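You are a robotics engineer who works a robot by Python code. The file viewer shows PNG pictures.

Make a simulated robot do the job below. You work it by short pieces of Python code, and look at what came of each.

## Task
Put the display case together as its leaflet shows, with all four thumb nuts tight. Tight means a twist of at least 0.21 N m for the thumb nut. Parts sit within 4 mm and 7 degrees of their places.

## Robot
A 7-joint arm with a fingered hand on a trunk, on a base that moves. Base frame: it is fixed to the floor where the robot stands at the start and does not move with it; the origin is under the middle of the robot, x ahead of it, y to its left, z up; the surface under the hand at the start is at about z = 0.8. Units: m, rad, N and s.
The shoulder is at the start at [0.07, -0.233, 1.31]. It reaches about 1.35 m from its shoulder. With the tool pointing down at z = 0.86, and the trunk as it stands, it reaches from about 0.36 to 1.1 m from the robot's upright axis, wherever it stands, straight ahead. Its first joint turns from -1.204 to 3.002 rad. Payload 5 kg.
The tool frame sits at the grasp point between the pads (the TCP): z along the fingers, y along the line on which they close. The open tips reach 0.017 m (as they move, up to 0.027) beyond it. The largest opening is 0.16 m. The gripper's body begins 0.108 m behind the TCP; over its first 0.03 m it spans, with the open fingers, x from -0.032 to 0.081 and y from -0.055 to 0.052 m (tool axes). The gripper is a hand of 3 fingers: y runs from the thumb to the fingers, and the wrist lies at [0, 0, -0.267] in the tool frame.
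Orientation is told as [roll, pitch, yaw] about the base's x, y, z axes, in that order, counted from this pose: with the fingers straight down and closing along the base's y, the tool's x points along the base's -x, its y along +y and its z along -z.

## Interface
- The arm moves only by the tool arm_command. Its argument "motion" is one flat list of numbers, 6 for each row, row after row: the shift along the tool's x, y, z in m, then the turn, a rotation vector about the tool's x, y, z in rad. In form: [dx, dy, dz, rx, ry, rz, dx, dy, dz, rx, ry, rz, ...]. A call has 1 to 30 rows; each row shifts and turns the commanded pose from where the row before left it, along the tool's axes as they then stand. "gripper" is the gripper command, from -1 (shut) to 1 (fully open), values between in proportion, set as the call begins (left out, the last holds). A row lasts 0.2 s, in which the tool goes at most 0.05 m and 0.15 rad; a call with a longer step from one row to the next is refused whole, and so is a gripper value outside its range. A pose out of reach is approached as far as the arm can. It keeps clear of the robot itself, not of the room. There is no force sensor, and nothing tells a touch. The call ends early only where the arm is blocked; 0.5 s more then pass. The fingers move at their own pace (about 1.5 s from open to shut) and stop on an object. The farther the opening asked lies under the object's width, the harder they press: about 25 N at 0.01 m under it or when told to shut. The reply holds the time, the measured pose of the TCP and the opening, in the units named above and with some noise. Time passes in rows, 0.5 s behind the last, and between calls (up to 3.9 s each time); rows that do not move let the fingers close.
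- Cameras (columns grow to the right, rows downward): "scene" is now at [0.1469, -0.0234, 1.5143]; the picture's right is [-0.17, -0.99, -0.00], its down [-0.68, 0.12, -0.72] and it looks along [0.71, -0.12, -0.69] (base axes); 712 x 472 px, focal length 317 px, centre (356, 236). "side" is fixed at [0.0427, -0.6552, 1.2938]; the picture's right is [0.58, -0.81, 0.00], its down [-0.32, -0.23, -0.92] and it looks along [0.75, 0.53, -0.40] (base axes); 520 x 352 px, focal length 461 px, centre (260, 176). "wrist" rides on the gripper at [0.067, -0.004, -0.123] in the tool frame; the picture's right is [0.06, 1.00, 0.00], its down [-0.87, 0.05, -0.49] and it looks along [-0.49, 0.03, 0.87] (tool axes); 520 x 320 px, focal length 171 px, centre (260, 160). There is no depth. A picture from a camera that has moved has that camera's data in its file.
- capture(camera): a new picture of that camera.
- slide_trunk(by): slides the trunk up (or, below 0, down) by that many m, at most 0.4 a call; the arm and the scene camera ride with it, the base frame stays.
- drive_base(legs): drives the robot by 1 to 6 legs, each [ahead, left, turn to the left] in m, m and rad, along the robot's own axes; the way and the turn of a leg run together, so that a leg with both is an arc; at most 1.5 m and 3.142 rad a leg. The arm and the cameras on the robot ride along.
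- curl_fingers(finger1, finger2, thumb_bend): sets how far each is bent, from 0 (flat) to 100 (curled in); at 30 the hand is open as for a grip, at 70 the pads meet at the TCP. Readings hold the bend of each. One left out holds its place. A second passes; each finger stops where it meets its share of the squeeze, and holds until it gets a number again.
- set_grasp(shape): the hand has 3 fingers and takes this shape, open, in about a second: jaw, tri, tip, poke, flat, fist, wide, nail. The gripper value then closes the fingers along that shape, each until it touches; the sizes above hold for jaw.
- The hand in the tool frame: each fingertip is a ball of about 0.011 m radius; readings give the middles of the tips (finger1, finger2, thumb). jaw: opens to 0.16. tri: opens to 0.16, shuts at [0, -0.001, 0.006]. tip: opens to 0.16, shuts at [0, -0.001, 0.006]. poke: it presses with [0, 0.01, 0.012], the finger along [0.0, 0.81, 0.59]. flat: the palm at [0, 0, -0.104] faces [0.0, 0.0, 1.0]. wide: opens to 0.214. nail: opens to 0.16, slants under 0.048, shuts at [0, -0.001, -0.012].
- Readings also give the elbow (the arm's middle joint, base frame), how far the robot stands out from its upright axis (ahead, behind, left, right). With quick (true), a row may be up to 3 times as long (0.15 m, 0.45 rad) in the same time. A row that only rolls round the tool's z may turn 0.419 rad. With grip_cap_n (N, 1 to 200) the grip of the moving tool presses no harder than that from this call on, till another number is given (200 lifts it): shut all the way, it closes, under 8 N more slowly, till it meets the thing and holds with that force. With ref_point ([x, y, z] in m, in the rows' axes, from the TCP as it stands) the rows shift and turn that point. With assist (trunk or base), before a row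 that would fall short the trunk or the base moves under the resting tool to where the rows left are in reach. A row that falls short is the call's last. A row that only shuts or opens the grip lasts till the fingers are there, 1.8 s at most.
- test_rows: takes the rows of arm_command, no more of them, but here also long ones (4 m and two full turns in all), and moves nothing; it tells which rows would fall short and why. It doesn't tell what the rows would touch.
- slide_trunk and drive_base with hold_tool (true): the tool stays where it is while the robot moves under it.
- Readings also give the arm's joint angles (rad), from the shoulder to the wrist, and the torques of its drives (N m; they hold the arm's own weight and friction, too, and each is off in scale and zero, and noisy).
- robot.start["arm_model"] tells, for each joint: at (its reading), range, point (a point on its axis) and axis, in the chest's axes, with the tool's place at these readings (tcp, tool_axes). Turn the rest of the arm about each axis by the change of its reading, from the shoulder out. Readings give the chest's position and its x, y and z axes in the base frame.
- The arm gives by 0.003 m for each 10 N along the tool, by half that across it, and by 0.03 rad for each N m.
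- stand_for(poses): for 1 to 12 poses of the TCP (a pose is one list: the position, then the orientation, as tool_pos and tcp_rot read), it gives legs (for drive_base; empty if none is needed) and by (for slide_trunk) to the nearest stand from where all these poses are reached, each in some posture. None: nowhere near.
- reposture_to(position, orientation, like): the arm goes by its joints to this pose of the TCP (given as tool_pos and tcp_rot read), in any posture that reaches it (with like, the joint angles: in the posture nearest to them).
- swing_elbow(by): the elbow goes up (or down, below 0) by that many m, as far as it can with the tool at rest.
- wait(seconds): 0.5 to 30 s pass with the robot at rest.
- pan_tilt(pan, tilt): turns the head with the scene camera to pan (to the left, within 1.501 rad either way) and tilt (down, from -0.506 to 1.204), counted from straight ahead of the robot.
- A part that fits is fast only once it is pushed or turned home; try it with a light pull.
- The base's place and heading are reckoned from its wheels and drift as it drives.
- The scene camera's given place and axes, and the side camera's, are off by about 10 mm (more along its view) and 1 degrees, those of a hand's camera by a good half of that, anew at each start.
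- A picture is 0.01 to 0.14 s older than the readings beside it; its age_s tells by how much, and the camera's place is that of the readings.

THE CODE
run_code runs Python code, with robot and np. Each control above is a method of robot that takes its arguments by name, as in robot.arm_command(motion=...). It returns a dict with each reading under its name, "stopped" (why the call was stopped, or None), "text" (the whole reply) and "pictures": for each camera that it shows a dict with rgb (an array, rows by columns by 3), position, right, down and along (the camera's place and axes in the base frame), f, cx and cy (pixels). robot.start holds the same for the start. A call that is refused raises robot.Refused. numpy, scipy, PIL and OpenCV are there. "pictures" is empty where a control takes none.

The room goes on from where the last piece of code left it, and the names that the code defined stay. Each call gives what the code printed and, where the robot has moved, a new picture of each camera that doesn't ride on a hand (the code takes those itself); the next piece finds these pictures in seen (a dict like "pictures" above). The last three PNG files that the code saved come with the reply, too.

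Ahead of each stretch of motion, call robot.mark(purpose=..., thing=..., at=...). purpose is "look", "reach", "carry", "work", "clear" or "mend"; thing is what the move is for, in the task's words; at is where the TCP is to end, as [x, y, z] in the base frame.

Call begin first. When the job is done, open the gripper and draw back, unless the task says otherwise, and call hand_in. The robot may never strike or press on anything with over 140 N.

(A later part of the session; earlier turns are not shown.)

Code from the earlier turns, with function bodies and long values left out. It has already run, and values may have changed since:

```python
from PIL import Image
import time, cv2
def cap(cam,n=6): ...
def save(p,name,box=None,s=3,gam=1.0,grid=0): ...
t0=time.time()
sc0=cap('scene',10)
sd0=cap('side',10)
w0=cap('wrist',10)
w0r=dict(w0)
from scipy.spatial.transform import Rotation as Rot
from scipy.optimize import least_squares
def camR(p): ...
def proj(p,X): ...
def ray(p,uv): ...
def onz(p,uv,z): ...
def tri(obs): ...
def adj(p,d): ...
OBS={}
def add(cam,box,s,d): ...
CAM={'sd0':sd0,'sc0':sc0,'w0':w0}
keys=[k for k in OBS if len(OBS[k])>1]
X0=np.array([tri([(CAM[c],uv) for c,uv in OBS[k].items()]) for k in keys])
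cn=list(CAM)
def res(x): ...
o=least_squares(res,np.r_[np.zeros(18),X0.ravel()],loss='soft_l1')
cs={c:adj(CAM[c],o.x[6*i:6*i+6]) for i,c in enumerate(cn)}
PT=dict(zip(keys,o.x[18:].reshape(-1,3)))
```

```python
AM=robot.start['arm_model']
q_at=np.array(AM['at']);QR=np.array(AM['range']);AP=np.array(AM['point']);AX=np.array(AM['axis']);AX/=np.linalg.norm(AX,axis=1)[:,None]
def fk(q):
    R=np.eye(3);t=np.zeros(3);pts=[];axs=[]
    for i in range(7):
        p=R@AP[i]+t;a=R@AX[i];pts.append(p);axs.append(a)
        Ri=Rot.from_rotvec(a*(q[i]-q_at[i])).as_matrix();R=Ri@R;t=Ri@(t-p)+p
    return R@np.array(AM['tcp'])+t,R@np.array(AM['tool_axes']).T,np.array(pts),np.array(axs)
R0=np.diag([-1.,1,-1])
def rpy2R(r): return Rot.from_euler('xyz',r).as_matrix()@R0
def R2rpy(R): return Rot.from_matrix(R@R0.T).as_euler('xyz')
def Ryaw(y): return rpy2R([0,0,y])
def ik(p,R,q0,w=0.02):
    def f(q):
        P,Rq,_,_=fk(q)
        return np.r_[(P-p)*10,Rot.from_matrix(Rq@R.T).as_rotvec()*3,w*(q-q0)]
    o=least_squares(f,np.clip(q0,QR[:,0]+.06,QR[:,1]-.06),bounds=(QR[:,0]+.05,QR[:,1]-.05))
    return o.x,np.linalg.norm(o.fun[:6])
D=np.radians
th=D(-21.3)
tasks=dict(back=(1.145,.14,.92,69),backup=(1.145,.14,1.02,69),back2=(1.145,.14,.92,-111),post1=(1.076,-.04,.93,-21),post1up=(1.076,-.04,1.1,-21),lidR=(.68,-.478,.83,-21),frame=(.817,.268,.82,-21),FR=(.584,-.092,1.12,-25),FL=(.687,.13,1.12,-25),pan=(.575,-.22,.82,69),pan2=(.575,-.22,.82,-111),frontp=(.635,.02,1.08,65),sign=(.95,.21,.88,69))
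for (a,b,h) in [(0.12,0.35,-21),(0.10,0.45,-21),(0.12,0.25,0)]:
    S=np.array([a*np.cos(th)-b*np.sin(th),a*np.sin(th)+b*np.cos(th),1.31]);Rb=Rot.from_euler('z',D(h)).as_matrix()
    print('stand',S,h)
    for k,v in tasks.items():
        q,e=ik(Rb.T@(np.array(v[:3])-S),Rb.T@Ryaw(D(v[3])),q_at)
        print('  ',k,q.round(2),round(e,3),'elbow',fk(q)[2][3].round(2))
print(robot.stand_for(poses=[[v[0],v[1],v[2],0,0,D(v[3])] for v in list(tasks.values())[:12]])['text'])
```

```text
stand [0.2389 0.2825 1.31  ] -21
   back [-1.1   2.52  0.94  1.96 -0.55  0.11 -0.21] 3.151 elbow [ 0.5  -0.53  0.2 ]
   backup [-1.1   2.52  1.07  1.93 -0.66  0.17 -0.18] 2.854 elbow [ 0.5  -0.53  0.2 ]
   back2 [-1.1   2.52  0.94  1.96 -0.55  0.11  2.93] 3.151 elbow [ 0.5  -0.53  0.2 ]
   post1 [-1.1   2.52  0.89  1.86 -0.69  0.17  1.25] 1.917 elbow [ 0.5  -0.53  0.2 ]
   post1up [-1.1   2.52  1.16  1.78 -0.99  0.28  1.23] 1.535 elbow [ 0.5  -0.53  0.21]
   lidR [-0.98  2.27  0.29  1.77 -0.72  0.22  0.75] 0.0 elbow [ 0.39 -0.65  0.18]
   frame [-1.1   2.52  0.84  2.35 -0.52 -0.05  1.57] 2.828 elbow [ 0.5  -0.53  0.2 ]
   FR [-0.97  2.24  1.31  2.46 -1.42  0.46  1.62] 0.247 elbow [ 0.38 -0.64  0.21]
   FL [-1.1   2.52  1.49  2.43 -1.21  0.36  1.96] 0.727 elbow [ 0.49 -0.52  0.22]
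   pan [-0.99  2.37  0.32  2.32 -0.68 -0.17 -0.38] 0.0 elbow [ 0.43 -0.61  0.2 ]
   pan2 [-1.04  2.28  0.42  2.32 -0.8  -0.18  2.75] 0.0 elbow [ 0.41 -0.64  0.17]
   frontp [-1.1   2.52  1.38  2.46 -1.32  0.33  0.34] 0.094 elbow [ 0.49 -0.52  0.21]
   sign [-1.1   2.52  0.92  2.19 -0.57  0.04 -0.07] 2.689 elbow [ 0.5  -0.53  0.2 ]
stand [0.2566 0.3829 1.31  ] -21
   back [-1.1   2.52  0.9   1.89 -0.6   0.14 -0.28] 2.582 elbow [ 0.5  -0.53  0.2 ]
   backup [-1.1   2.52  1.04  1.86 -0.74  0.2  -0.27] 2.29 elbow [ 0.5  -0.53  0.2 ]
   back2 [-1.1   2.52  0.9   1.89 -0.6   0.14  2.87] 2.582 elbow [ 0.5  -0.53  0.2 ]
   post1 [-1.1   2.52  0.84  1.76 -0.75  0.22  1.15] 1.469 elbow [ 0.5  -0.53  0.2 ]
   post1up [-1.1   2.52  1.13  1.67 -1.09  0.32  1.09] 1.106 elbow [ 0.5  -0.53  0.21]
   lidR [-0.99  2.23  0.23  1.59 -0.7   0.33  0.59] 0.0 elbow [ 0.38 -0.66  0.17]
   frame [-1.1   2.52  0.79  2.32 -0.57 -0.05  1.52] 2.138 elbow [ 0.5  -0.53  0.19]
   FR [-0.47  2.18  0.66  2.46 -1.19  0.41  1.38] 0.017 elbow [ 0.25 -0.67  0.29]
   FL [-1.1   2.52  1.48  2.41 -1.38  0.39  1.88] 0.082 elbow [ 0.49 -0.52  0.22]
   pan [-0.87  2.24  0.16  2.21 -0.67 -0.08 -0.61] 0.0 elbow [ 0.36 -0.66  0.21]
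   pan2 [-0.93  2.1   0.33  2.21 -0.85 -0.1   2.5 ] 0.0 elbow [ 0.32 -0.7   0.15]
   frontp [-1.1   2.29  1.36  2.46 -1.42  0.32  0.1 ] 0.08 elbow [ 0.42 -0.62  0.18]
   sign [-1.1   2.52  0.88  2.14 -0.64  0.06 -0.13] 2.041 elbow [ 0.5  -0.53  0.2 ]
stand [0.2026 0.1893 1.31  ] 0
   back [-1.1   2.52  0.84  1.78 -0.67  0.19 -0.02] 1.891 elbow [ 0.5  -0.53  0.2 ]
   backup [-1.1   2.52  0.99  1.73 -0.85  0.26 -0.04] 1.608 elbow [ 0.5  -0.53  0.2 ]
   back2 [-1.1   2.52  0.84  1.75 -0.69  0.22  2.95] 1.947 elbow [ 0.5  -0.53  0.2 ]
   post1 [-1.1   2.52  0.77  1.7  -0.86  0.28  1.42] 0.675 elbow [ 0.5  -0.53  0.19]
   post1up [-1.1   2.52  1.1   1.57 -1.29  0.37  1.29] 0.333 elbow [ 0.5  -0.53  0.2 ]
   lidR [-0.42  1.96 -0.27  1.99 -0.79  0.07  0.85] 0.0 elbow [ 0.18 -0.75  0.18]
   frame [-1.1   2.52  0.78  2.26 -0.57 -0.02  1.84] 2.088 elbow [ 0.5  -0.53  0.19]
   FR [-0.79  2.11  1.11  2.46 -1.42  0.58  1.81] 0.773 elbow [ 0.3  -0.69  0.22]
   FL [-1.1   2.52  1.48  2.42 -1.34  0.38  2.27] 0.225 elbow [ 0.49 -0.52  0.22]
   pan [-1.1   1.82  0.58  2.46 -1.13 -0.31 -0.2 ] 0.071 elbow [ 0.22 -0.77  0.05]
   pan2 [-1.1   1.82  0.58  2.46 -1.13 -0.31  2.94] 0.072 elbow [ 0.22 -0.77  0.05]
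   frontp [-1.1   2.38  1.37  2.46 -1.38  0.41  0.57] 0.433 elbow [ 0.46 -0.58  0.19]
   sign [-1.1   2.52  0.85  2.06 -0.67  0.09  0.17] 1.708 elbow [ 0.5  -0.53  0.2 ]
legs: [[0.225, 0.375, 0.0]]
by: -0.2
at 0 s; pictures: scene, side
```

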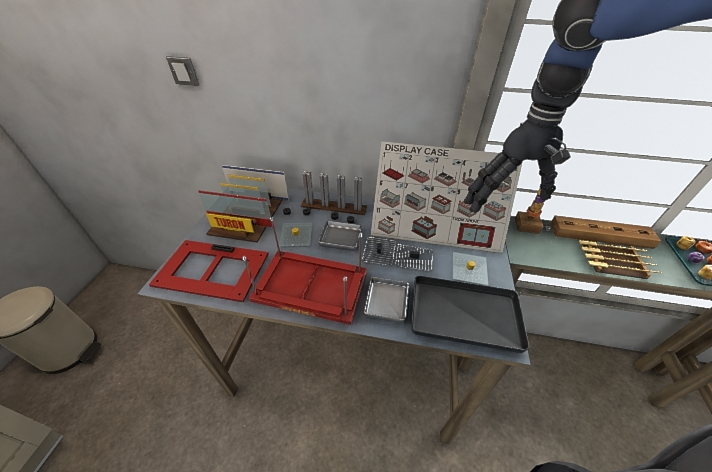

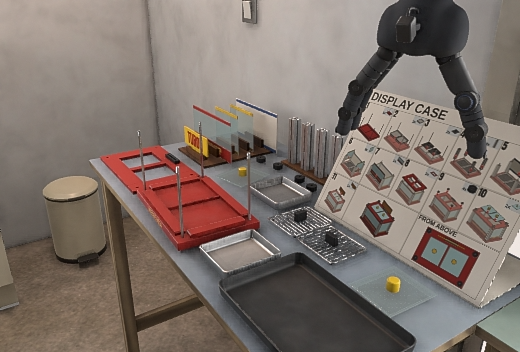

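```python
save(sd0,'a.png',(320,0,520,170),6,.6,20)
save(sc0,'b.png',(440,0,712,230),5,.6,20)
r=robot.start
tp=np.array(r['tool_pos']);TR=rpy2R(r['tcp_rot'])
for ft in r['fingertips']:
    P=tp+TR@np.array(ft); print(P,[proj(cs[c],P).round(1) for c in cs])
```

```text
[ 0.6297 -0.3858  1.0903] [array([340.7, 128.8]), array([474.1, 209.5]), array([371.3, 144.6])]
[ 0.6595 -0.3856  1.0903] [array([349.5, 124. ]), array([468.1, 201.3]), array([358.8, 175.2])]
[ 0.6445 -0.5687  1.0923] [array([477.4, 151. ]), array([545.6, 196.3]), array([142.3, 149.9])]
at 0 s; pictures: a.png, b.png
```

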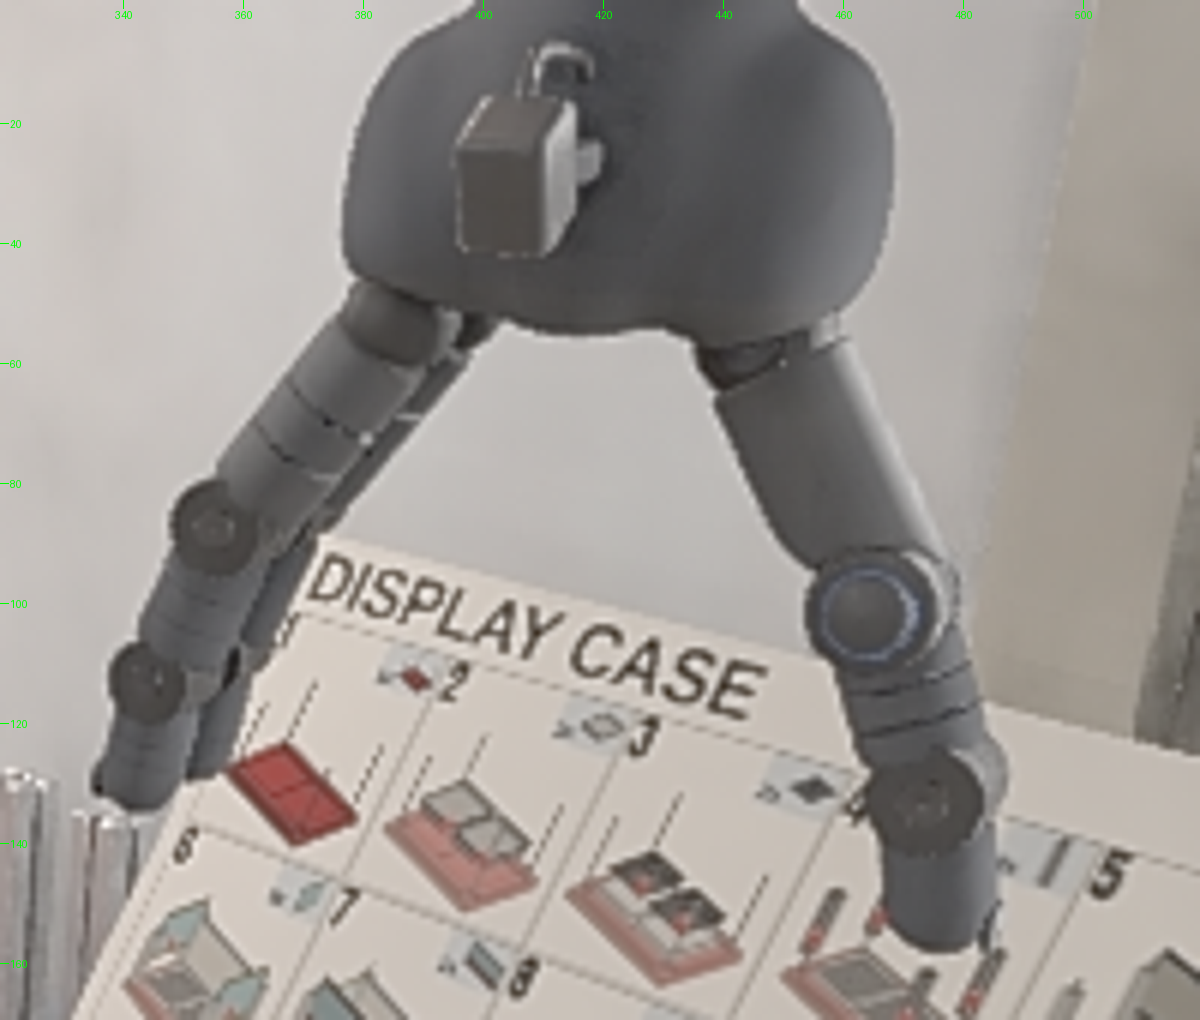

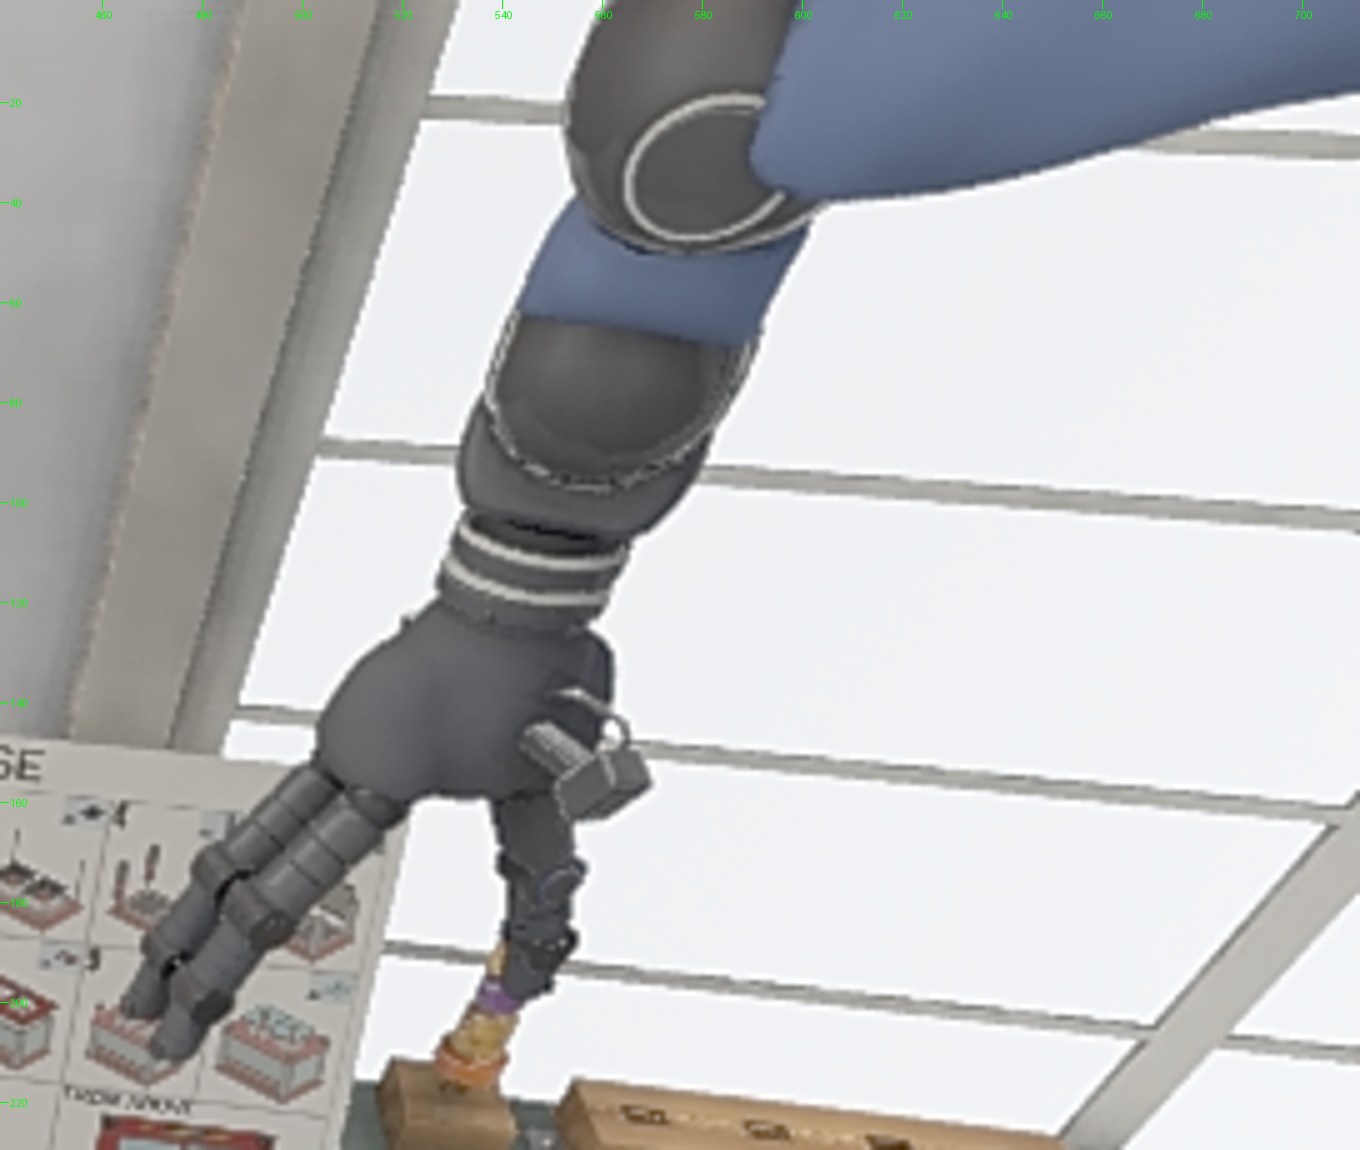

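```python
def ikfast(p,R,q0,it=60,yawfree=False,m=0.05,qref=None):
    q=np.array(q0,float);lo=QR[:,0]+m;hi=QR[:,1]-m
    for k in range(it):
        P,Rq,pts,axs=fk(q)
        e=np.r_[p-P,0.3*Rot.from_matrix(R@Rq.T).as_rotvec()]
        J=np.r_[np.cross(axs,P-pts).T,0.3*axs.T]
        if yawfree: e[5]=0;J[5]=0
        if np.linalg.norm(e)<2e-4: break
        free=np.ones(7,bool)
        for _ in range(3):
            Jf=J*free;dq=Jf.T@np.linalg.solve(Jf@Jf.T+1e-4*np.eye(6),e)
            bad=((q<=lo+1e-9)&(dq<0))|((q>=hi-1e-9)&(dq>0))
            if not bad.any():break
            free&=~bad
        n=np.abs(dq).max()
        if n>.3:dq*=.3/n
        q=np.clip(q+dq,lo,hi)
    return q,np.linalg.norm(e)
t0=time.time()
for dz in [-0.7,-0.5,-0.35,-0.2]:
    print('tcp z - chest z',dz,' cols y=+0.4..-1.0')
    for x in np.arange(1.1,0.05,-.1):
        print('%.1f '%x+''.join('# ' if ikfast(np.array([x,y,dz]),Ryaw(0),q_at,25,True)[1]<1e-3 else '. ' for y in np.arange(.4,-1.05,-.1)))
print(time.time()-t0)
rng=np.random.default_rng(0)
for i in range(25):
    q,e=ikfast(np.array([.85,.1,-.3]),Ryaw(0),rng.uniform(QR[:,0],QR[:,1]),80,True)
    if e<1e-3: print(q.round(2),fk(q)[2][3].round(2))
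```

```text
tcp z - chest z -0.7  cols y=+0.4..-1.0
1.1 . . . . . . . . . . . . . . . 
1.0 . . . . . . . . . . . . . . . 
0.9 . . . . . . . . . . . . . . . 
0.8 . . . . . . . . . . . . . . . 
0.7 . . . . . . . . . . . . . . . 
0.6 . . . . . . . . . . . . . . . 
0.5 . . . . . . . . . . . . . . . 
0.4 . . . . . . . . . . . # # # # 
0.3 . . . . . . . . . . # # # # # 
0.2 . . . . . . . . . # # # # # # 
0.1 . . . . . . . . # # # # # # # 
tcp z - chest z -0.5  cols y=+0.4..-1.0
1.1 . . . . . . . . . . . . . . . 
1.0 . . . . . . . . . . . . . . . 
0.9 . . . . . . . . . . . . . . . 
0.8 . . . . . . . . . . . . . . . 
0.7 . . . . . . . . # # # # # . . 
0.6 . . . . . . . # # # # # # # . 
0.5 . . . . . . . # # # # # # # # 
0.4 . . . . . . . . # # # # # # # 
0.3 . . . . . . . . . . # # # # # 
0.2 . . . . . . . . . . # # # # # 
0.1 . . . . . . . . . . # # # # # 
tcp z - chest z -0.35  cols y=+0.4..-1.0
1.1 . . . . . . . . . . . . . . . 
1.0 . . . . . . . . . . . . . . . 
0.9 . . . . . . . . . # # . . . . 
0.8 . . . . . . . # # # # # # # . 
0.7 . . . . . . . # # # # # # # # 
0.6 . . . . . . # # # # # # # # # 
0.5 . . . . . . # # # # # # # # # 
0.4 . . . . . . . . . # # # # # # 
0.3 . . . . . . . . . . # # # # # 
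0.2 . . . . . . . . . . . # # # # 
0.1 . . . . . . . . . . . # # # # 
tcp z - chest z -0.2  cols y=+0.4..-1.0
1.1 . . . . . . . . . . . . . . . 
1.0 . . . . . . . . . . . . . . . 
0.9 . . . . . . . . # # # # . . . 
0.8 . . . . . . . # # # # # # # . 
0.7 . . . . . . # # # # # # # # # 
0.6 . . . . . . # # # # # # # # # 
0.5 . . . . . # # # # # # # # # # 
0.4 . . . . . . . . . # # # # # # 
0.3 . . . . . . . . . . # # # # # 
0.2 . . . . . . . . . . . # # # # 
0.1 . . . . . . . . . . . # # # # 
6.9391868114471436
[ 1.95  0.06 -2.11  1.36 -1.13  0.48  0.01] [ 0.6  -0.23  0.19]
[ 1.78  0.12 -1.81  1.3  -1.42  0.26  0.83] [ 0.62 -0.26  0.11]
[ 2.15 -0.09 -2.51  1.44 -0.61  0.69  1.24] [ 0.55 -0.15  0.28]
[ 1.78  0.12 -1.82  1.3  -1.41  0.27  1.59] [ 0.62 -0.26  0.11]
at 0 s; pictures: none, as the robot has not moved
```

```python
qB=np.array([1.9,0.5,-2.1,1.7,-0.9,0.3,0.5])
for dz in [-0.7,-0.6,-0.5,-0.35,-0.2]:
    print('tcp z - chest z',dz,' cols y=+0.5..-1.0')
    for x in np.arange(1.1,0.15,-.1):
        print('%.1f '%x+''.join('# ' if ikfast(np.array([x,y,dz]),Ryaw(0),qB,30,True)[1]<1e-3 else '. ' for y in np.arange(.5,-1.05,-.1)))
print(robot.test_rows(motion=[0.05,0.25,0.1,0,0,0, -0.05,0.25,0,0,0,0])['text'])
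```

```text
tcp z - chest z -0.7  cols y=+0.5..-1.0
1.1 . . . . . . . . . . . . . . . . 
1.0 . . . . . . # # # # . . . . . . 
0.9 . . . # # # # # # # # # # . . . 
0.8 . . # # # # # # # # # # # # . . 
0.7 . . # # # # # # # # # # # # # . 
0.6 . # # # # # # # # # # # # # # # 
0.5 . # # # # # # # # # # # # # # # 
0.4 . # # # # # # # # # # # # # # # 
0.3 . . # . . # # # # # # # # # # # 
0.2 . . . . . . . # # # # # # # # # 
tcp z - chest z -0.6  cols y=+0.5..-1.0
1.1 . . . . . . . . . . . . . . . . 
1.0 . . . . . # # # # # # . . . . . 
0.9 . . . # # # # # # # # # # . . . 
0.8 . . # # # # # # # # # # # # # . 
0.7 . . # # # # # # # # # # # # # # 
0.6 . # # # # # # # # # # # # # # # 
0.5 . # # # # # # # # # # # # # # # 
0.4 . . # # # # # # # # # # # # # # 
0.3 . . # . . . . . . # # # # # # # 
0.2 . . . # . . . . . . # # # # # # 
tcp z - chest z -0.5  cols y=+0.5..-1.0
1.1 . . . . . . . . . . . . . . . . 
1.0 . . . . # # # # # # # # . . . . 
0.9 . . . # # # # # # # # # # . . . 
0.8 . . # # # # # # # # # # # # # . 
0.7 . # # # # # # # # # # # # # # # 
0.6 . # # # # # # # # # # # # # # # 
0.5 . # # # # # # # # # # # # # # # 
0.4 . . # . . # . . . # # # # # # # 
0.3 . . . . . . . . . . # # # # # # 
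0.2 . . . . . . . . . . . # # # # # 
tcp z - chest z -0.35  cols y=+0.5..-1.0
1.1 . . . . . . . . . . . . . . . . 
1.0 . . . . # # # # # # # # . . . . 
0.9 . . . # # # # # # # # # # . . . 
0.8 . . # # # # # # # # # # # # # . 
0.7 . # # # # # # # # # # # # # # # 
0.6 . # # # # # # # # # # # # # # # 
0.5 . # # # # # # # # # # . # # # # 
0.4 . . . . . . . . . . . # # # # # 
0.3 . . # . . . . . . . . . # # # # 
0.2 . . . . . . . . . . . . # # # # 
tcp z - chest z -0.2  cols y=+0.5..-1.0
1.1 . . . . . . . . . . . . . . . . 
1.0 . . . . # # # # # # # . . . . . 
0.9 . . . # # # # # # # # # # . . . 
0.8 . . # # # # # # # # # # # # . . 
0.7 . # # # # # # # # # # # . . . . 
0.6 . # # # # # # # # # # . . . . . 
0.5 . # # # # # # # # # . . . . # # 
0.4 . # . . . . . . . . . . . # # # 
0.3 . . . . . . . . . . . . . # # # 
0.2 . . . . . . . . . . . . . # # # 
would fall short: row 2 (row 2: joint 1, 2 at its end (1 is at the shoulder); short by 0.143 m and 0.0 rad; another posture of the arm reaches the last pose; with assist the robot looks for a place from which the rows are in reach)
fingertips at the last pose, as now bent (base frame): [[0.628, 0.114, 0.991], [0.658, 0.114, 0.991], [0.643, -0.068, 0.993]]
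at 0 s; pictures: scene, side
```

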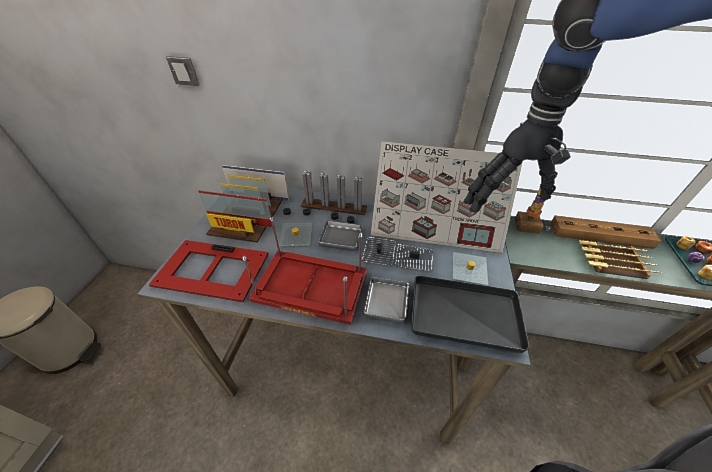

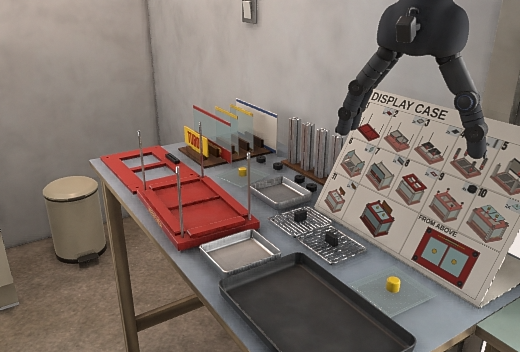

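```python
tasks=dict(back=(1.145,.14,.92,69),backup=(1.145,.14,1.02,69),post1=(1.076,-.04,.93,-21),post1up=(1.076,-.04,1.1,-21),post4=(1.01,-.205,.93,-21),lidR=(.68,-.478,.83,-21),frame=(.817,.268,.82,-21),FR=(.584,-.092,1.13,-25),FL=(.687,.13,1.13,-25),FRn=(.584,-.092,.97,-25),pan=(.575,-.22,.82,69),frontp=(.635,.02,1.1,65),sign=(.95,.21,.88,69))
def ikm(p,R):
    best=None
    for m in [0.4,0.3,0.2,0.1,0.03]:
        q,e=ikfast(p,R,qB,40,True,m)
        if e<1e-3: return m,q
    return -1,q
for (a,b,h,z) in [(0.07,0.40,-21,1.31),(0.07,0.40,-21,1.41),(0.07,0.5,-21,1.41),(0.05,0.55,-21,1.41),(0.08,0.50,-10,1.41),(0.08,0.35,-5,1.41),(0.1,0.35,0,1.41),(0.07,0.5,-21,1.5)]:
    S=np.array([a*np.cos(th)-b*np.sin(th),a*np.sin(th)+b*np.cos(th),z]);Rb=Rot.from_euler('z',D(h)).as_matrix()
    print((a,b,h,z),S[:2],{k:ikm(Rb.T@(np.array(v[:3])-S),Ryaw(0))[0] for k,v in tasks.items()})
```

```text
(0.07, 0.4, -21, 1.31) [0.2105 0.3472] {'back': 0.2, 'backup': 0.2, 'post1': 0.3, 'post1up': 0.3, 'post4': 0.3, 'lidR': 0.3, 'frame': 0.4, 'FR': 0.1, 'FL': 0.2, 'FRn': 0.03, 'pan': 0.3, 'frontp': 0.1, 'sign': 0.4}
(0.07, 0.4, -21, 1.41) [0.2105 0.3472] {'back': 0.2, 'backup': 0.2, 'post1': 0.3, 'post1up': 0.3, 'post4': 0.3, 'lidR': 0.4, 'frame': 0.4, 'FR': 0.03, 'FL': 0.2, 'FRn': 0.1, 'pan': 0.4, 'frontp': 0.1, 'sign': 0.4}
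(0.07, 0.5, -21, 1.41) [0.2468 0.4404] {'back': 0.3, 'backup': 0.3, 'post1': 0.3, 'post1up': 0.3, 'post4': 0.3, 'lidR': 0.4, 'frame': 0.4, 'FR': 0.1, 'FL': 0.1, 'FRn': 0.2, 'pan': 0.4, 'frontp': 0.03, 'sign': 0.4}
(0.05, 0.55, -21, 1.41) [0.2464 0.4943] {'back': 0.3, 'backup': 0.3, 'post1': 0.3, 'post1up': 0.3, 'post4': 0.3, 'lidR': 0.4, 'frame': 0.4, 'FR': 0.1, 'FL': 0.1, 'FRn': 0.2, 'pan': 0.4, 'frontp': 0.1, 'sign': 0.4}
(0.08, 0.5, -10, 1.41) [0.2562 0.4368] {'back': 0.3, 'backup': 0.3, 'post1': 0.3, 'post1up': 0.3, 'post4': 0.3, 'lidR': 0.4, 'frame': 0.4, 'FR': -1, 'FL': -1, 'FRn': 0.1, 'pan': 0.4, 'frontp': -1, 'sign': 0.4}
(0.08, 0.35, -5, 1.41) [0.2017 0.297 ] {'back': 0.3, 'backup': 0.3, 'post1': 0.3, 'post1up': 0.3, 'post4': 0.3, 'lidR': 0.4, 'frame': 0.4, 'FR': -1, 'FL': 0.03, 'FRn': -1, 'pan': 0.3, 'frontp': -1, 'sign': 0.4}
(0.1, 0.35, 0, 1.41) [0.2203 0.2898] {'back': 0.3, 'backup': 0.3, 'post1': 0.3, 'post1up': 0.3, 'post4': 0.3, 'lidR': 0.4, 'frame': 0.4, 'FR': -1, 'FL': -1, 'FRn': -1, 'pan': 0.2, 'frontp': -1, 'sign': 0.4}
(0.07, 0.5, -21, 1.5) [0.2468 0.4404] {'back': 0.3, 'backup': 0.3, 'post1': 0.4, 'post1up': 0.3, 'post4': 0.4, 'lidR': 0.4, 'frame': 0.4, 'FR': 0.1, 'FL': 0.1, 'FRn': 0.2, 'pan': 0.4, 'frontp': 0.1, 'sign': 0.4}
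at 0 s; pictures: none, as the robot has not moved
```

```python
def ikm(p,R):
    lo,hi=0,.5;qq=qB
    for i in range(5):
        m=(lo+hi)/2
        q,e=ikfast(p,R,qB,40,True,m)
        if e<1e-3: lo=m;qq=q
        else: hi=m
    return round(lo,2),qq
for (a,b,h,z) in [(0.03,0.52,-21,1.31),(0.03,0.52,-21,1.40),(0.02,0.45,-21,1.40),(0.04,0.50,-28,1.40),(0.0,0.5,-21,1.40),(0.04,0.42,-30,1.40)]:
    S=np.array([a*np.cos(th)-b*np.sin(th),a*np.sin(th)+b*np.cos(th),z]);Rb=Rot.from_euler('z',D(h)).as_matrix()
    print((a,b,h,z),S[:2],{k:ikm(Rb.T@(np.array(v[:3])-S),Ryaw(0))[0] for k,v in tasks.items()})
a,b,h,z=(0.03,0.52,-21,1.40)
S=np.array([a*np.cos(th)-b*np.sin(th),a*np.sin(th)+b*np.cos(th),z]);Rb=Rot.from_euler('z',D(h)).as_matrix()
for k,v in tasks.items():
    q,e=ikfast(Rb.T@(np.array(v[:3])-S),Ryaw(0),qB,60,False,0.12);print(k,q.round(2),round(e,4),fk(q)[2][3].round(2))
```

```text
(0.03, 0.52, -21, 1.31) [0.2168 0.4736] {'back': 0.33, 'backup': 0.3, 'post1': 0.33, 'post1up': 0.25, 'post4': 0.3, 'lidR': 0.33, 'frame': 0.44, 'FR': 0.12, 'FL': 0.22, 'FRn': 0.2, 'pan': 0.3, 'frontp': 0.19, 'sign': 0.42}
(0.03, 0.52, -21, 1.4) [0.2168 0.4736] {'back': 0.34, 'backup': 0.33, 'post1': 0.36, 'post1up': 0.3, 'post4': 0.34, 'lidR': 0.42, 'frame': 0.44, 'FR': 0.16, 'FL': 0.2, 'FRn': 0.27, 'pan': 0.41, 'frontp': 0.19, 'sign': 0.42}
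(0.02, 0.45, -21, 1.4) [0.1821 0.412 ] {'back': 0.22, 'backup': 0.25, 'post1': 0.36, 'post1up': 0.28, 'post4': 0.34, 'lidR': 0.42, 'frame': 0.44, 'FR': 0.2, 'FL': 0.27, 'FRn': 0.27, 'pan': 0.41, 'frontp': 0.2, 'sign': 0.42}
(0.04, 0.5, -28, 1.4) [0.2189 0.4513] {'back': 0.17, 'backup': 0.19, 'post1': 0.36, 'post1up': 0.3, 'post4': 0.34, 'lidR': 0.42, 'frame': 0.44, 'FR': 0.25, 'FL': 0.27, 'FRn': 0.3, 'pan': 0.42, 'frontp': 0.22, 'sign': 0.44}
(0.0, 0.5, -21, 1.4) [0.1816 0.4658] {'back': 0.25, 'backup': 0.28, 'post1': 0.34, 'post1up': 0.27, 'post4': 0.33, 'lidR': 0.41, 'frame': 0.44, 'FR': 0.2, 'FL': 0.28, 'FRn': 0.3, 'pan': 0.42, 'frontp': 0.25, 'sign': 0.42}
(0.04, 0.42, -30, 1.4) [0.1898 0.3768] {'back': 0, 'backup': 0, 'post1': 0.3, 'post1up': 0.3, 'post4': 0.34, 'lidR': 0.42, 'frame': 0.34, 'FR': 0.23, 'FL': 0.33, 'FRn': 0.28, 'pan': 0.42, 'frontp': 0.25, 'sign': 0.3}
back [ 1.63 -0.02 -2.19  0.81 -1.13  0.46  0.91] 0.0 [ 0.63 -0.19  0.01]
backup [ 1.75  0.01 -2.17  0.88 -1.2   0.52  0.92] 0.0 [ 0.62 -0.2   0.08]
post1 [ 1.69  0.25 -2.22  1.   -1.09  0.42  0.81] 0.0 [ 0.62 -0.34  0.05]
post1up [ 1.88  0.27 -2.21  1.06 -1.23  0.54  0.78] 0.0 [ 0.6  -0.35  0.15]
post4 [ 1.71  0.43 -2.29  0.99 -1.06  0.46  0.64] 0.0 [ 0.59 -0.43  0.05]
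lidR [ 1.71  0.95 -2.43  1.17 -0.89  0.35  0.31] 0.0 [ 0.41 -0.67  0.02]
frame [ 1.59  0.26 -2.11  1.84 -1.04 -0.11  1.53] 0.0 [ 0.62 -0.34 -0.  ]
FR [ 2.34  1.12 -2.32  2.28 -1.34  0.22  1.06] 0.0 [ 0.28 -0.72  0.17]
FL [ 2.1   0.68 -2.02  2.3  -1.22  0.24  1.57] 0.0 [ 0.47 -0.55  0.22]
FRn [ 2.01  1.12 -2.32  2.22 -1.17 -0.05  1.02] 0.0 [ 0.32 -0.72  0.1 ]
pan [ 1.8   1.16 -2.42  1.91 -0.94 -0.1   0.67] 0.0 [ 0.31 -0.73  0.03]
frontp [ 2.13  0.91 -2.15  2.33 -1.25  0.17  1.34] 0.0001 [ 0.39 -0.65  0.18]
sign [ 1.66  0.24 -2.09  1.55 -1.07  0.1   1.32] 0.0001 [ 0.62 -0.33  0.04]
at 0 s; pictures: none, as the robot has not moved
```

```python
print('floor things',onz(sc0,(90,365),0),onz(sc0,(62,437),0),onz(sc0,(232,395),0))
a,b,h=0.015,0.51,D(-22)
S=np.array([a*np.cos(th)-b*np.sin(th),a*np.sin(th)+b*np.cos(th)])
V=np.array([[np.sin(h)/h,-(1-np.cos(h))/h],[(1-np.cos(h))/h,np.sin(h)/h]])
v=np.linalg.solve(V,S);print(S,v)
pe=S+Rot.from_euler('z',h).as_matrix()[:2,:2]@np.array([.645,-.476])
robot.mark(purpose='reach',thing='first pan',at=[float(pe[0]),float(pe[1]),1.097])
r=robot.drive_base(legs=[[float(v[0]),float(v[1]),float(h)]]);print(r['text'])
```

```text
floor things [1.0281 1.1445 0.    ] [0.717  1.1295 0.    ] [0.7678 0.448  0.    ]
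[0.1992 0.4697] [0.1066 0.5022]
t: 3.1
tool_pos: [0.6094, -0.2275, 1.0957]
tcp_rot: [0.002, 0.001, -0.403]
gripper_width: 0.1596
shape: jaw
bend: [30.0, 30.0, 30.0]
fingertips: [[0.0149, 0.0902, 0.0069], [-0.0149, 0.0904, 0.0069], [0.0003, -0.0927, 0.0047]]
joint angles: [-0.476, 2.304, 0.318, 2.028, -1.025, 0.445, 0.88]
joint torques: [36.83, 26.42, 10.73, -7.0, 0.13, -0.03, -0.1]
elbow: [0.2077, -0.2377, 1.6361]
trunk travel left (down, up): [-0.7, 0.24]
robot x, y, heading: [0.209, 0.465, -0.404]
stands out: [0.707, 0.28, 0.28, 0.754]
chest position: [0.2064, 0.4575, 1.3093]
chest axes: [[0.9201, -0.3917, -0.0032], [0.3917, 0.9201, 0.0059], [0.0006, -0.0067, 1.0]]
head pan, tilt: [-0.169, 0.764]
at 3 s; pictures: scene, side
```

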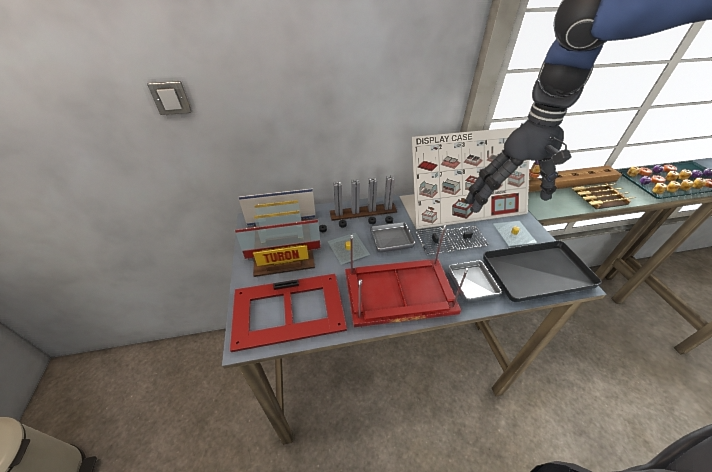

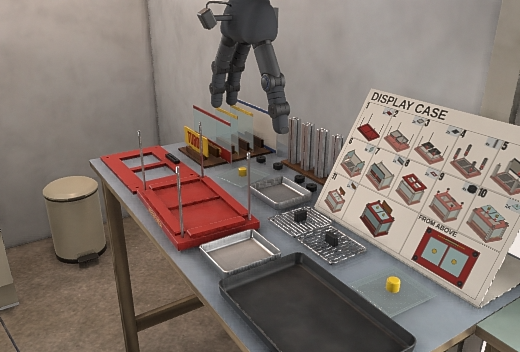

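```python
st1=r
sc1=cap('scene',10); sd1=cap('side',6); w1=cap('wrist',10)
for p in (sc1,sd1,w1): print({k:v for k,v in p.items() if k!='rgb'})
save(sc1,'a.png',(215,170,425,370),6.5,.8,20)
save(sc1,'b.png',(330,190,560,340),6,.8,20)
save(w1,'c.png',(0,0,520,320),3,.7,20)
```

```text
{'position': array([0.3306, 0.3859, 1.5142]), 'right': array([-0.5411, -0.8409, -0.0053]), 'down': array([-0.5819,  0.379 , -0.7195]), 'along': array([ 0.607 , -0.3863, -0.6945]), 'f': 316.6, 'cx': 356.0, 'cy': 236.0, 'age_s': 0.048}
{'position': array([ 0.0427, -0.6552,  1.2938]), 'right': array([ 0.5798, -0.8147,  0.    ]), 'down': array([-0.3225, -0.2295, -0.9183]), 'along': array([ 0.7482,  0.5325, -0.3958]), 'f': 460.6, 'cx': 260.0, 'cy': 176.0, 'age_s': 0.039}
{'position': array([ 0.5482, -0.2048,  1.219 ]), 'right': array([0.3363, 0.9418, 0.0048]), 'down': array([ 0.8192, -0.295 ,  0.4919]), 'along': array([ 0.4647, -0.1615, -0.8706]), 'f': 171.3, 'cx': 260.0, 'cy': 160.0, 'age_s': 0.022}
at 3 s; pictures: a.png, b.png, c.png
```

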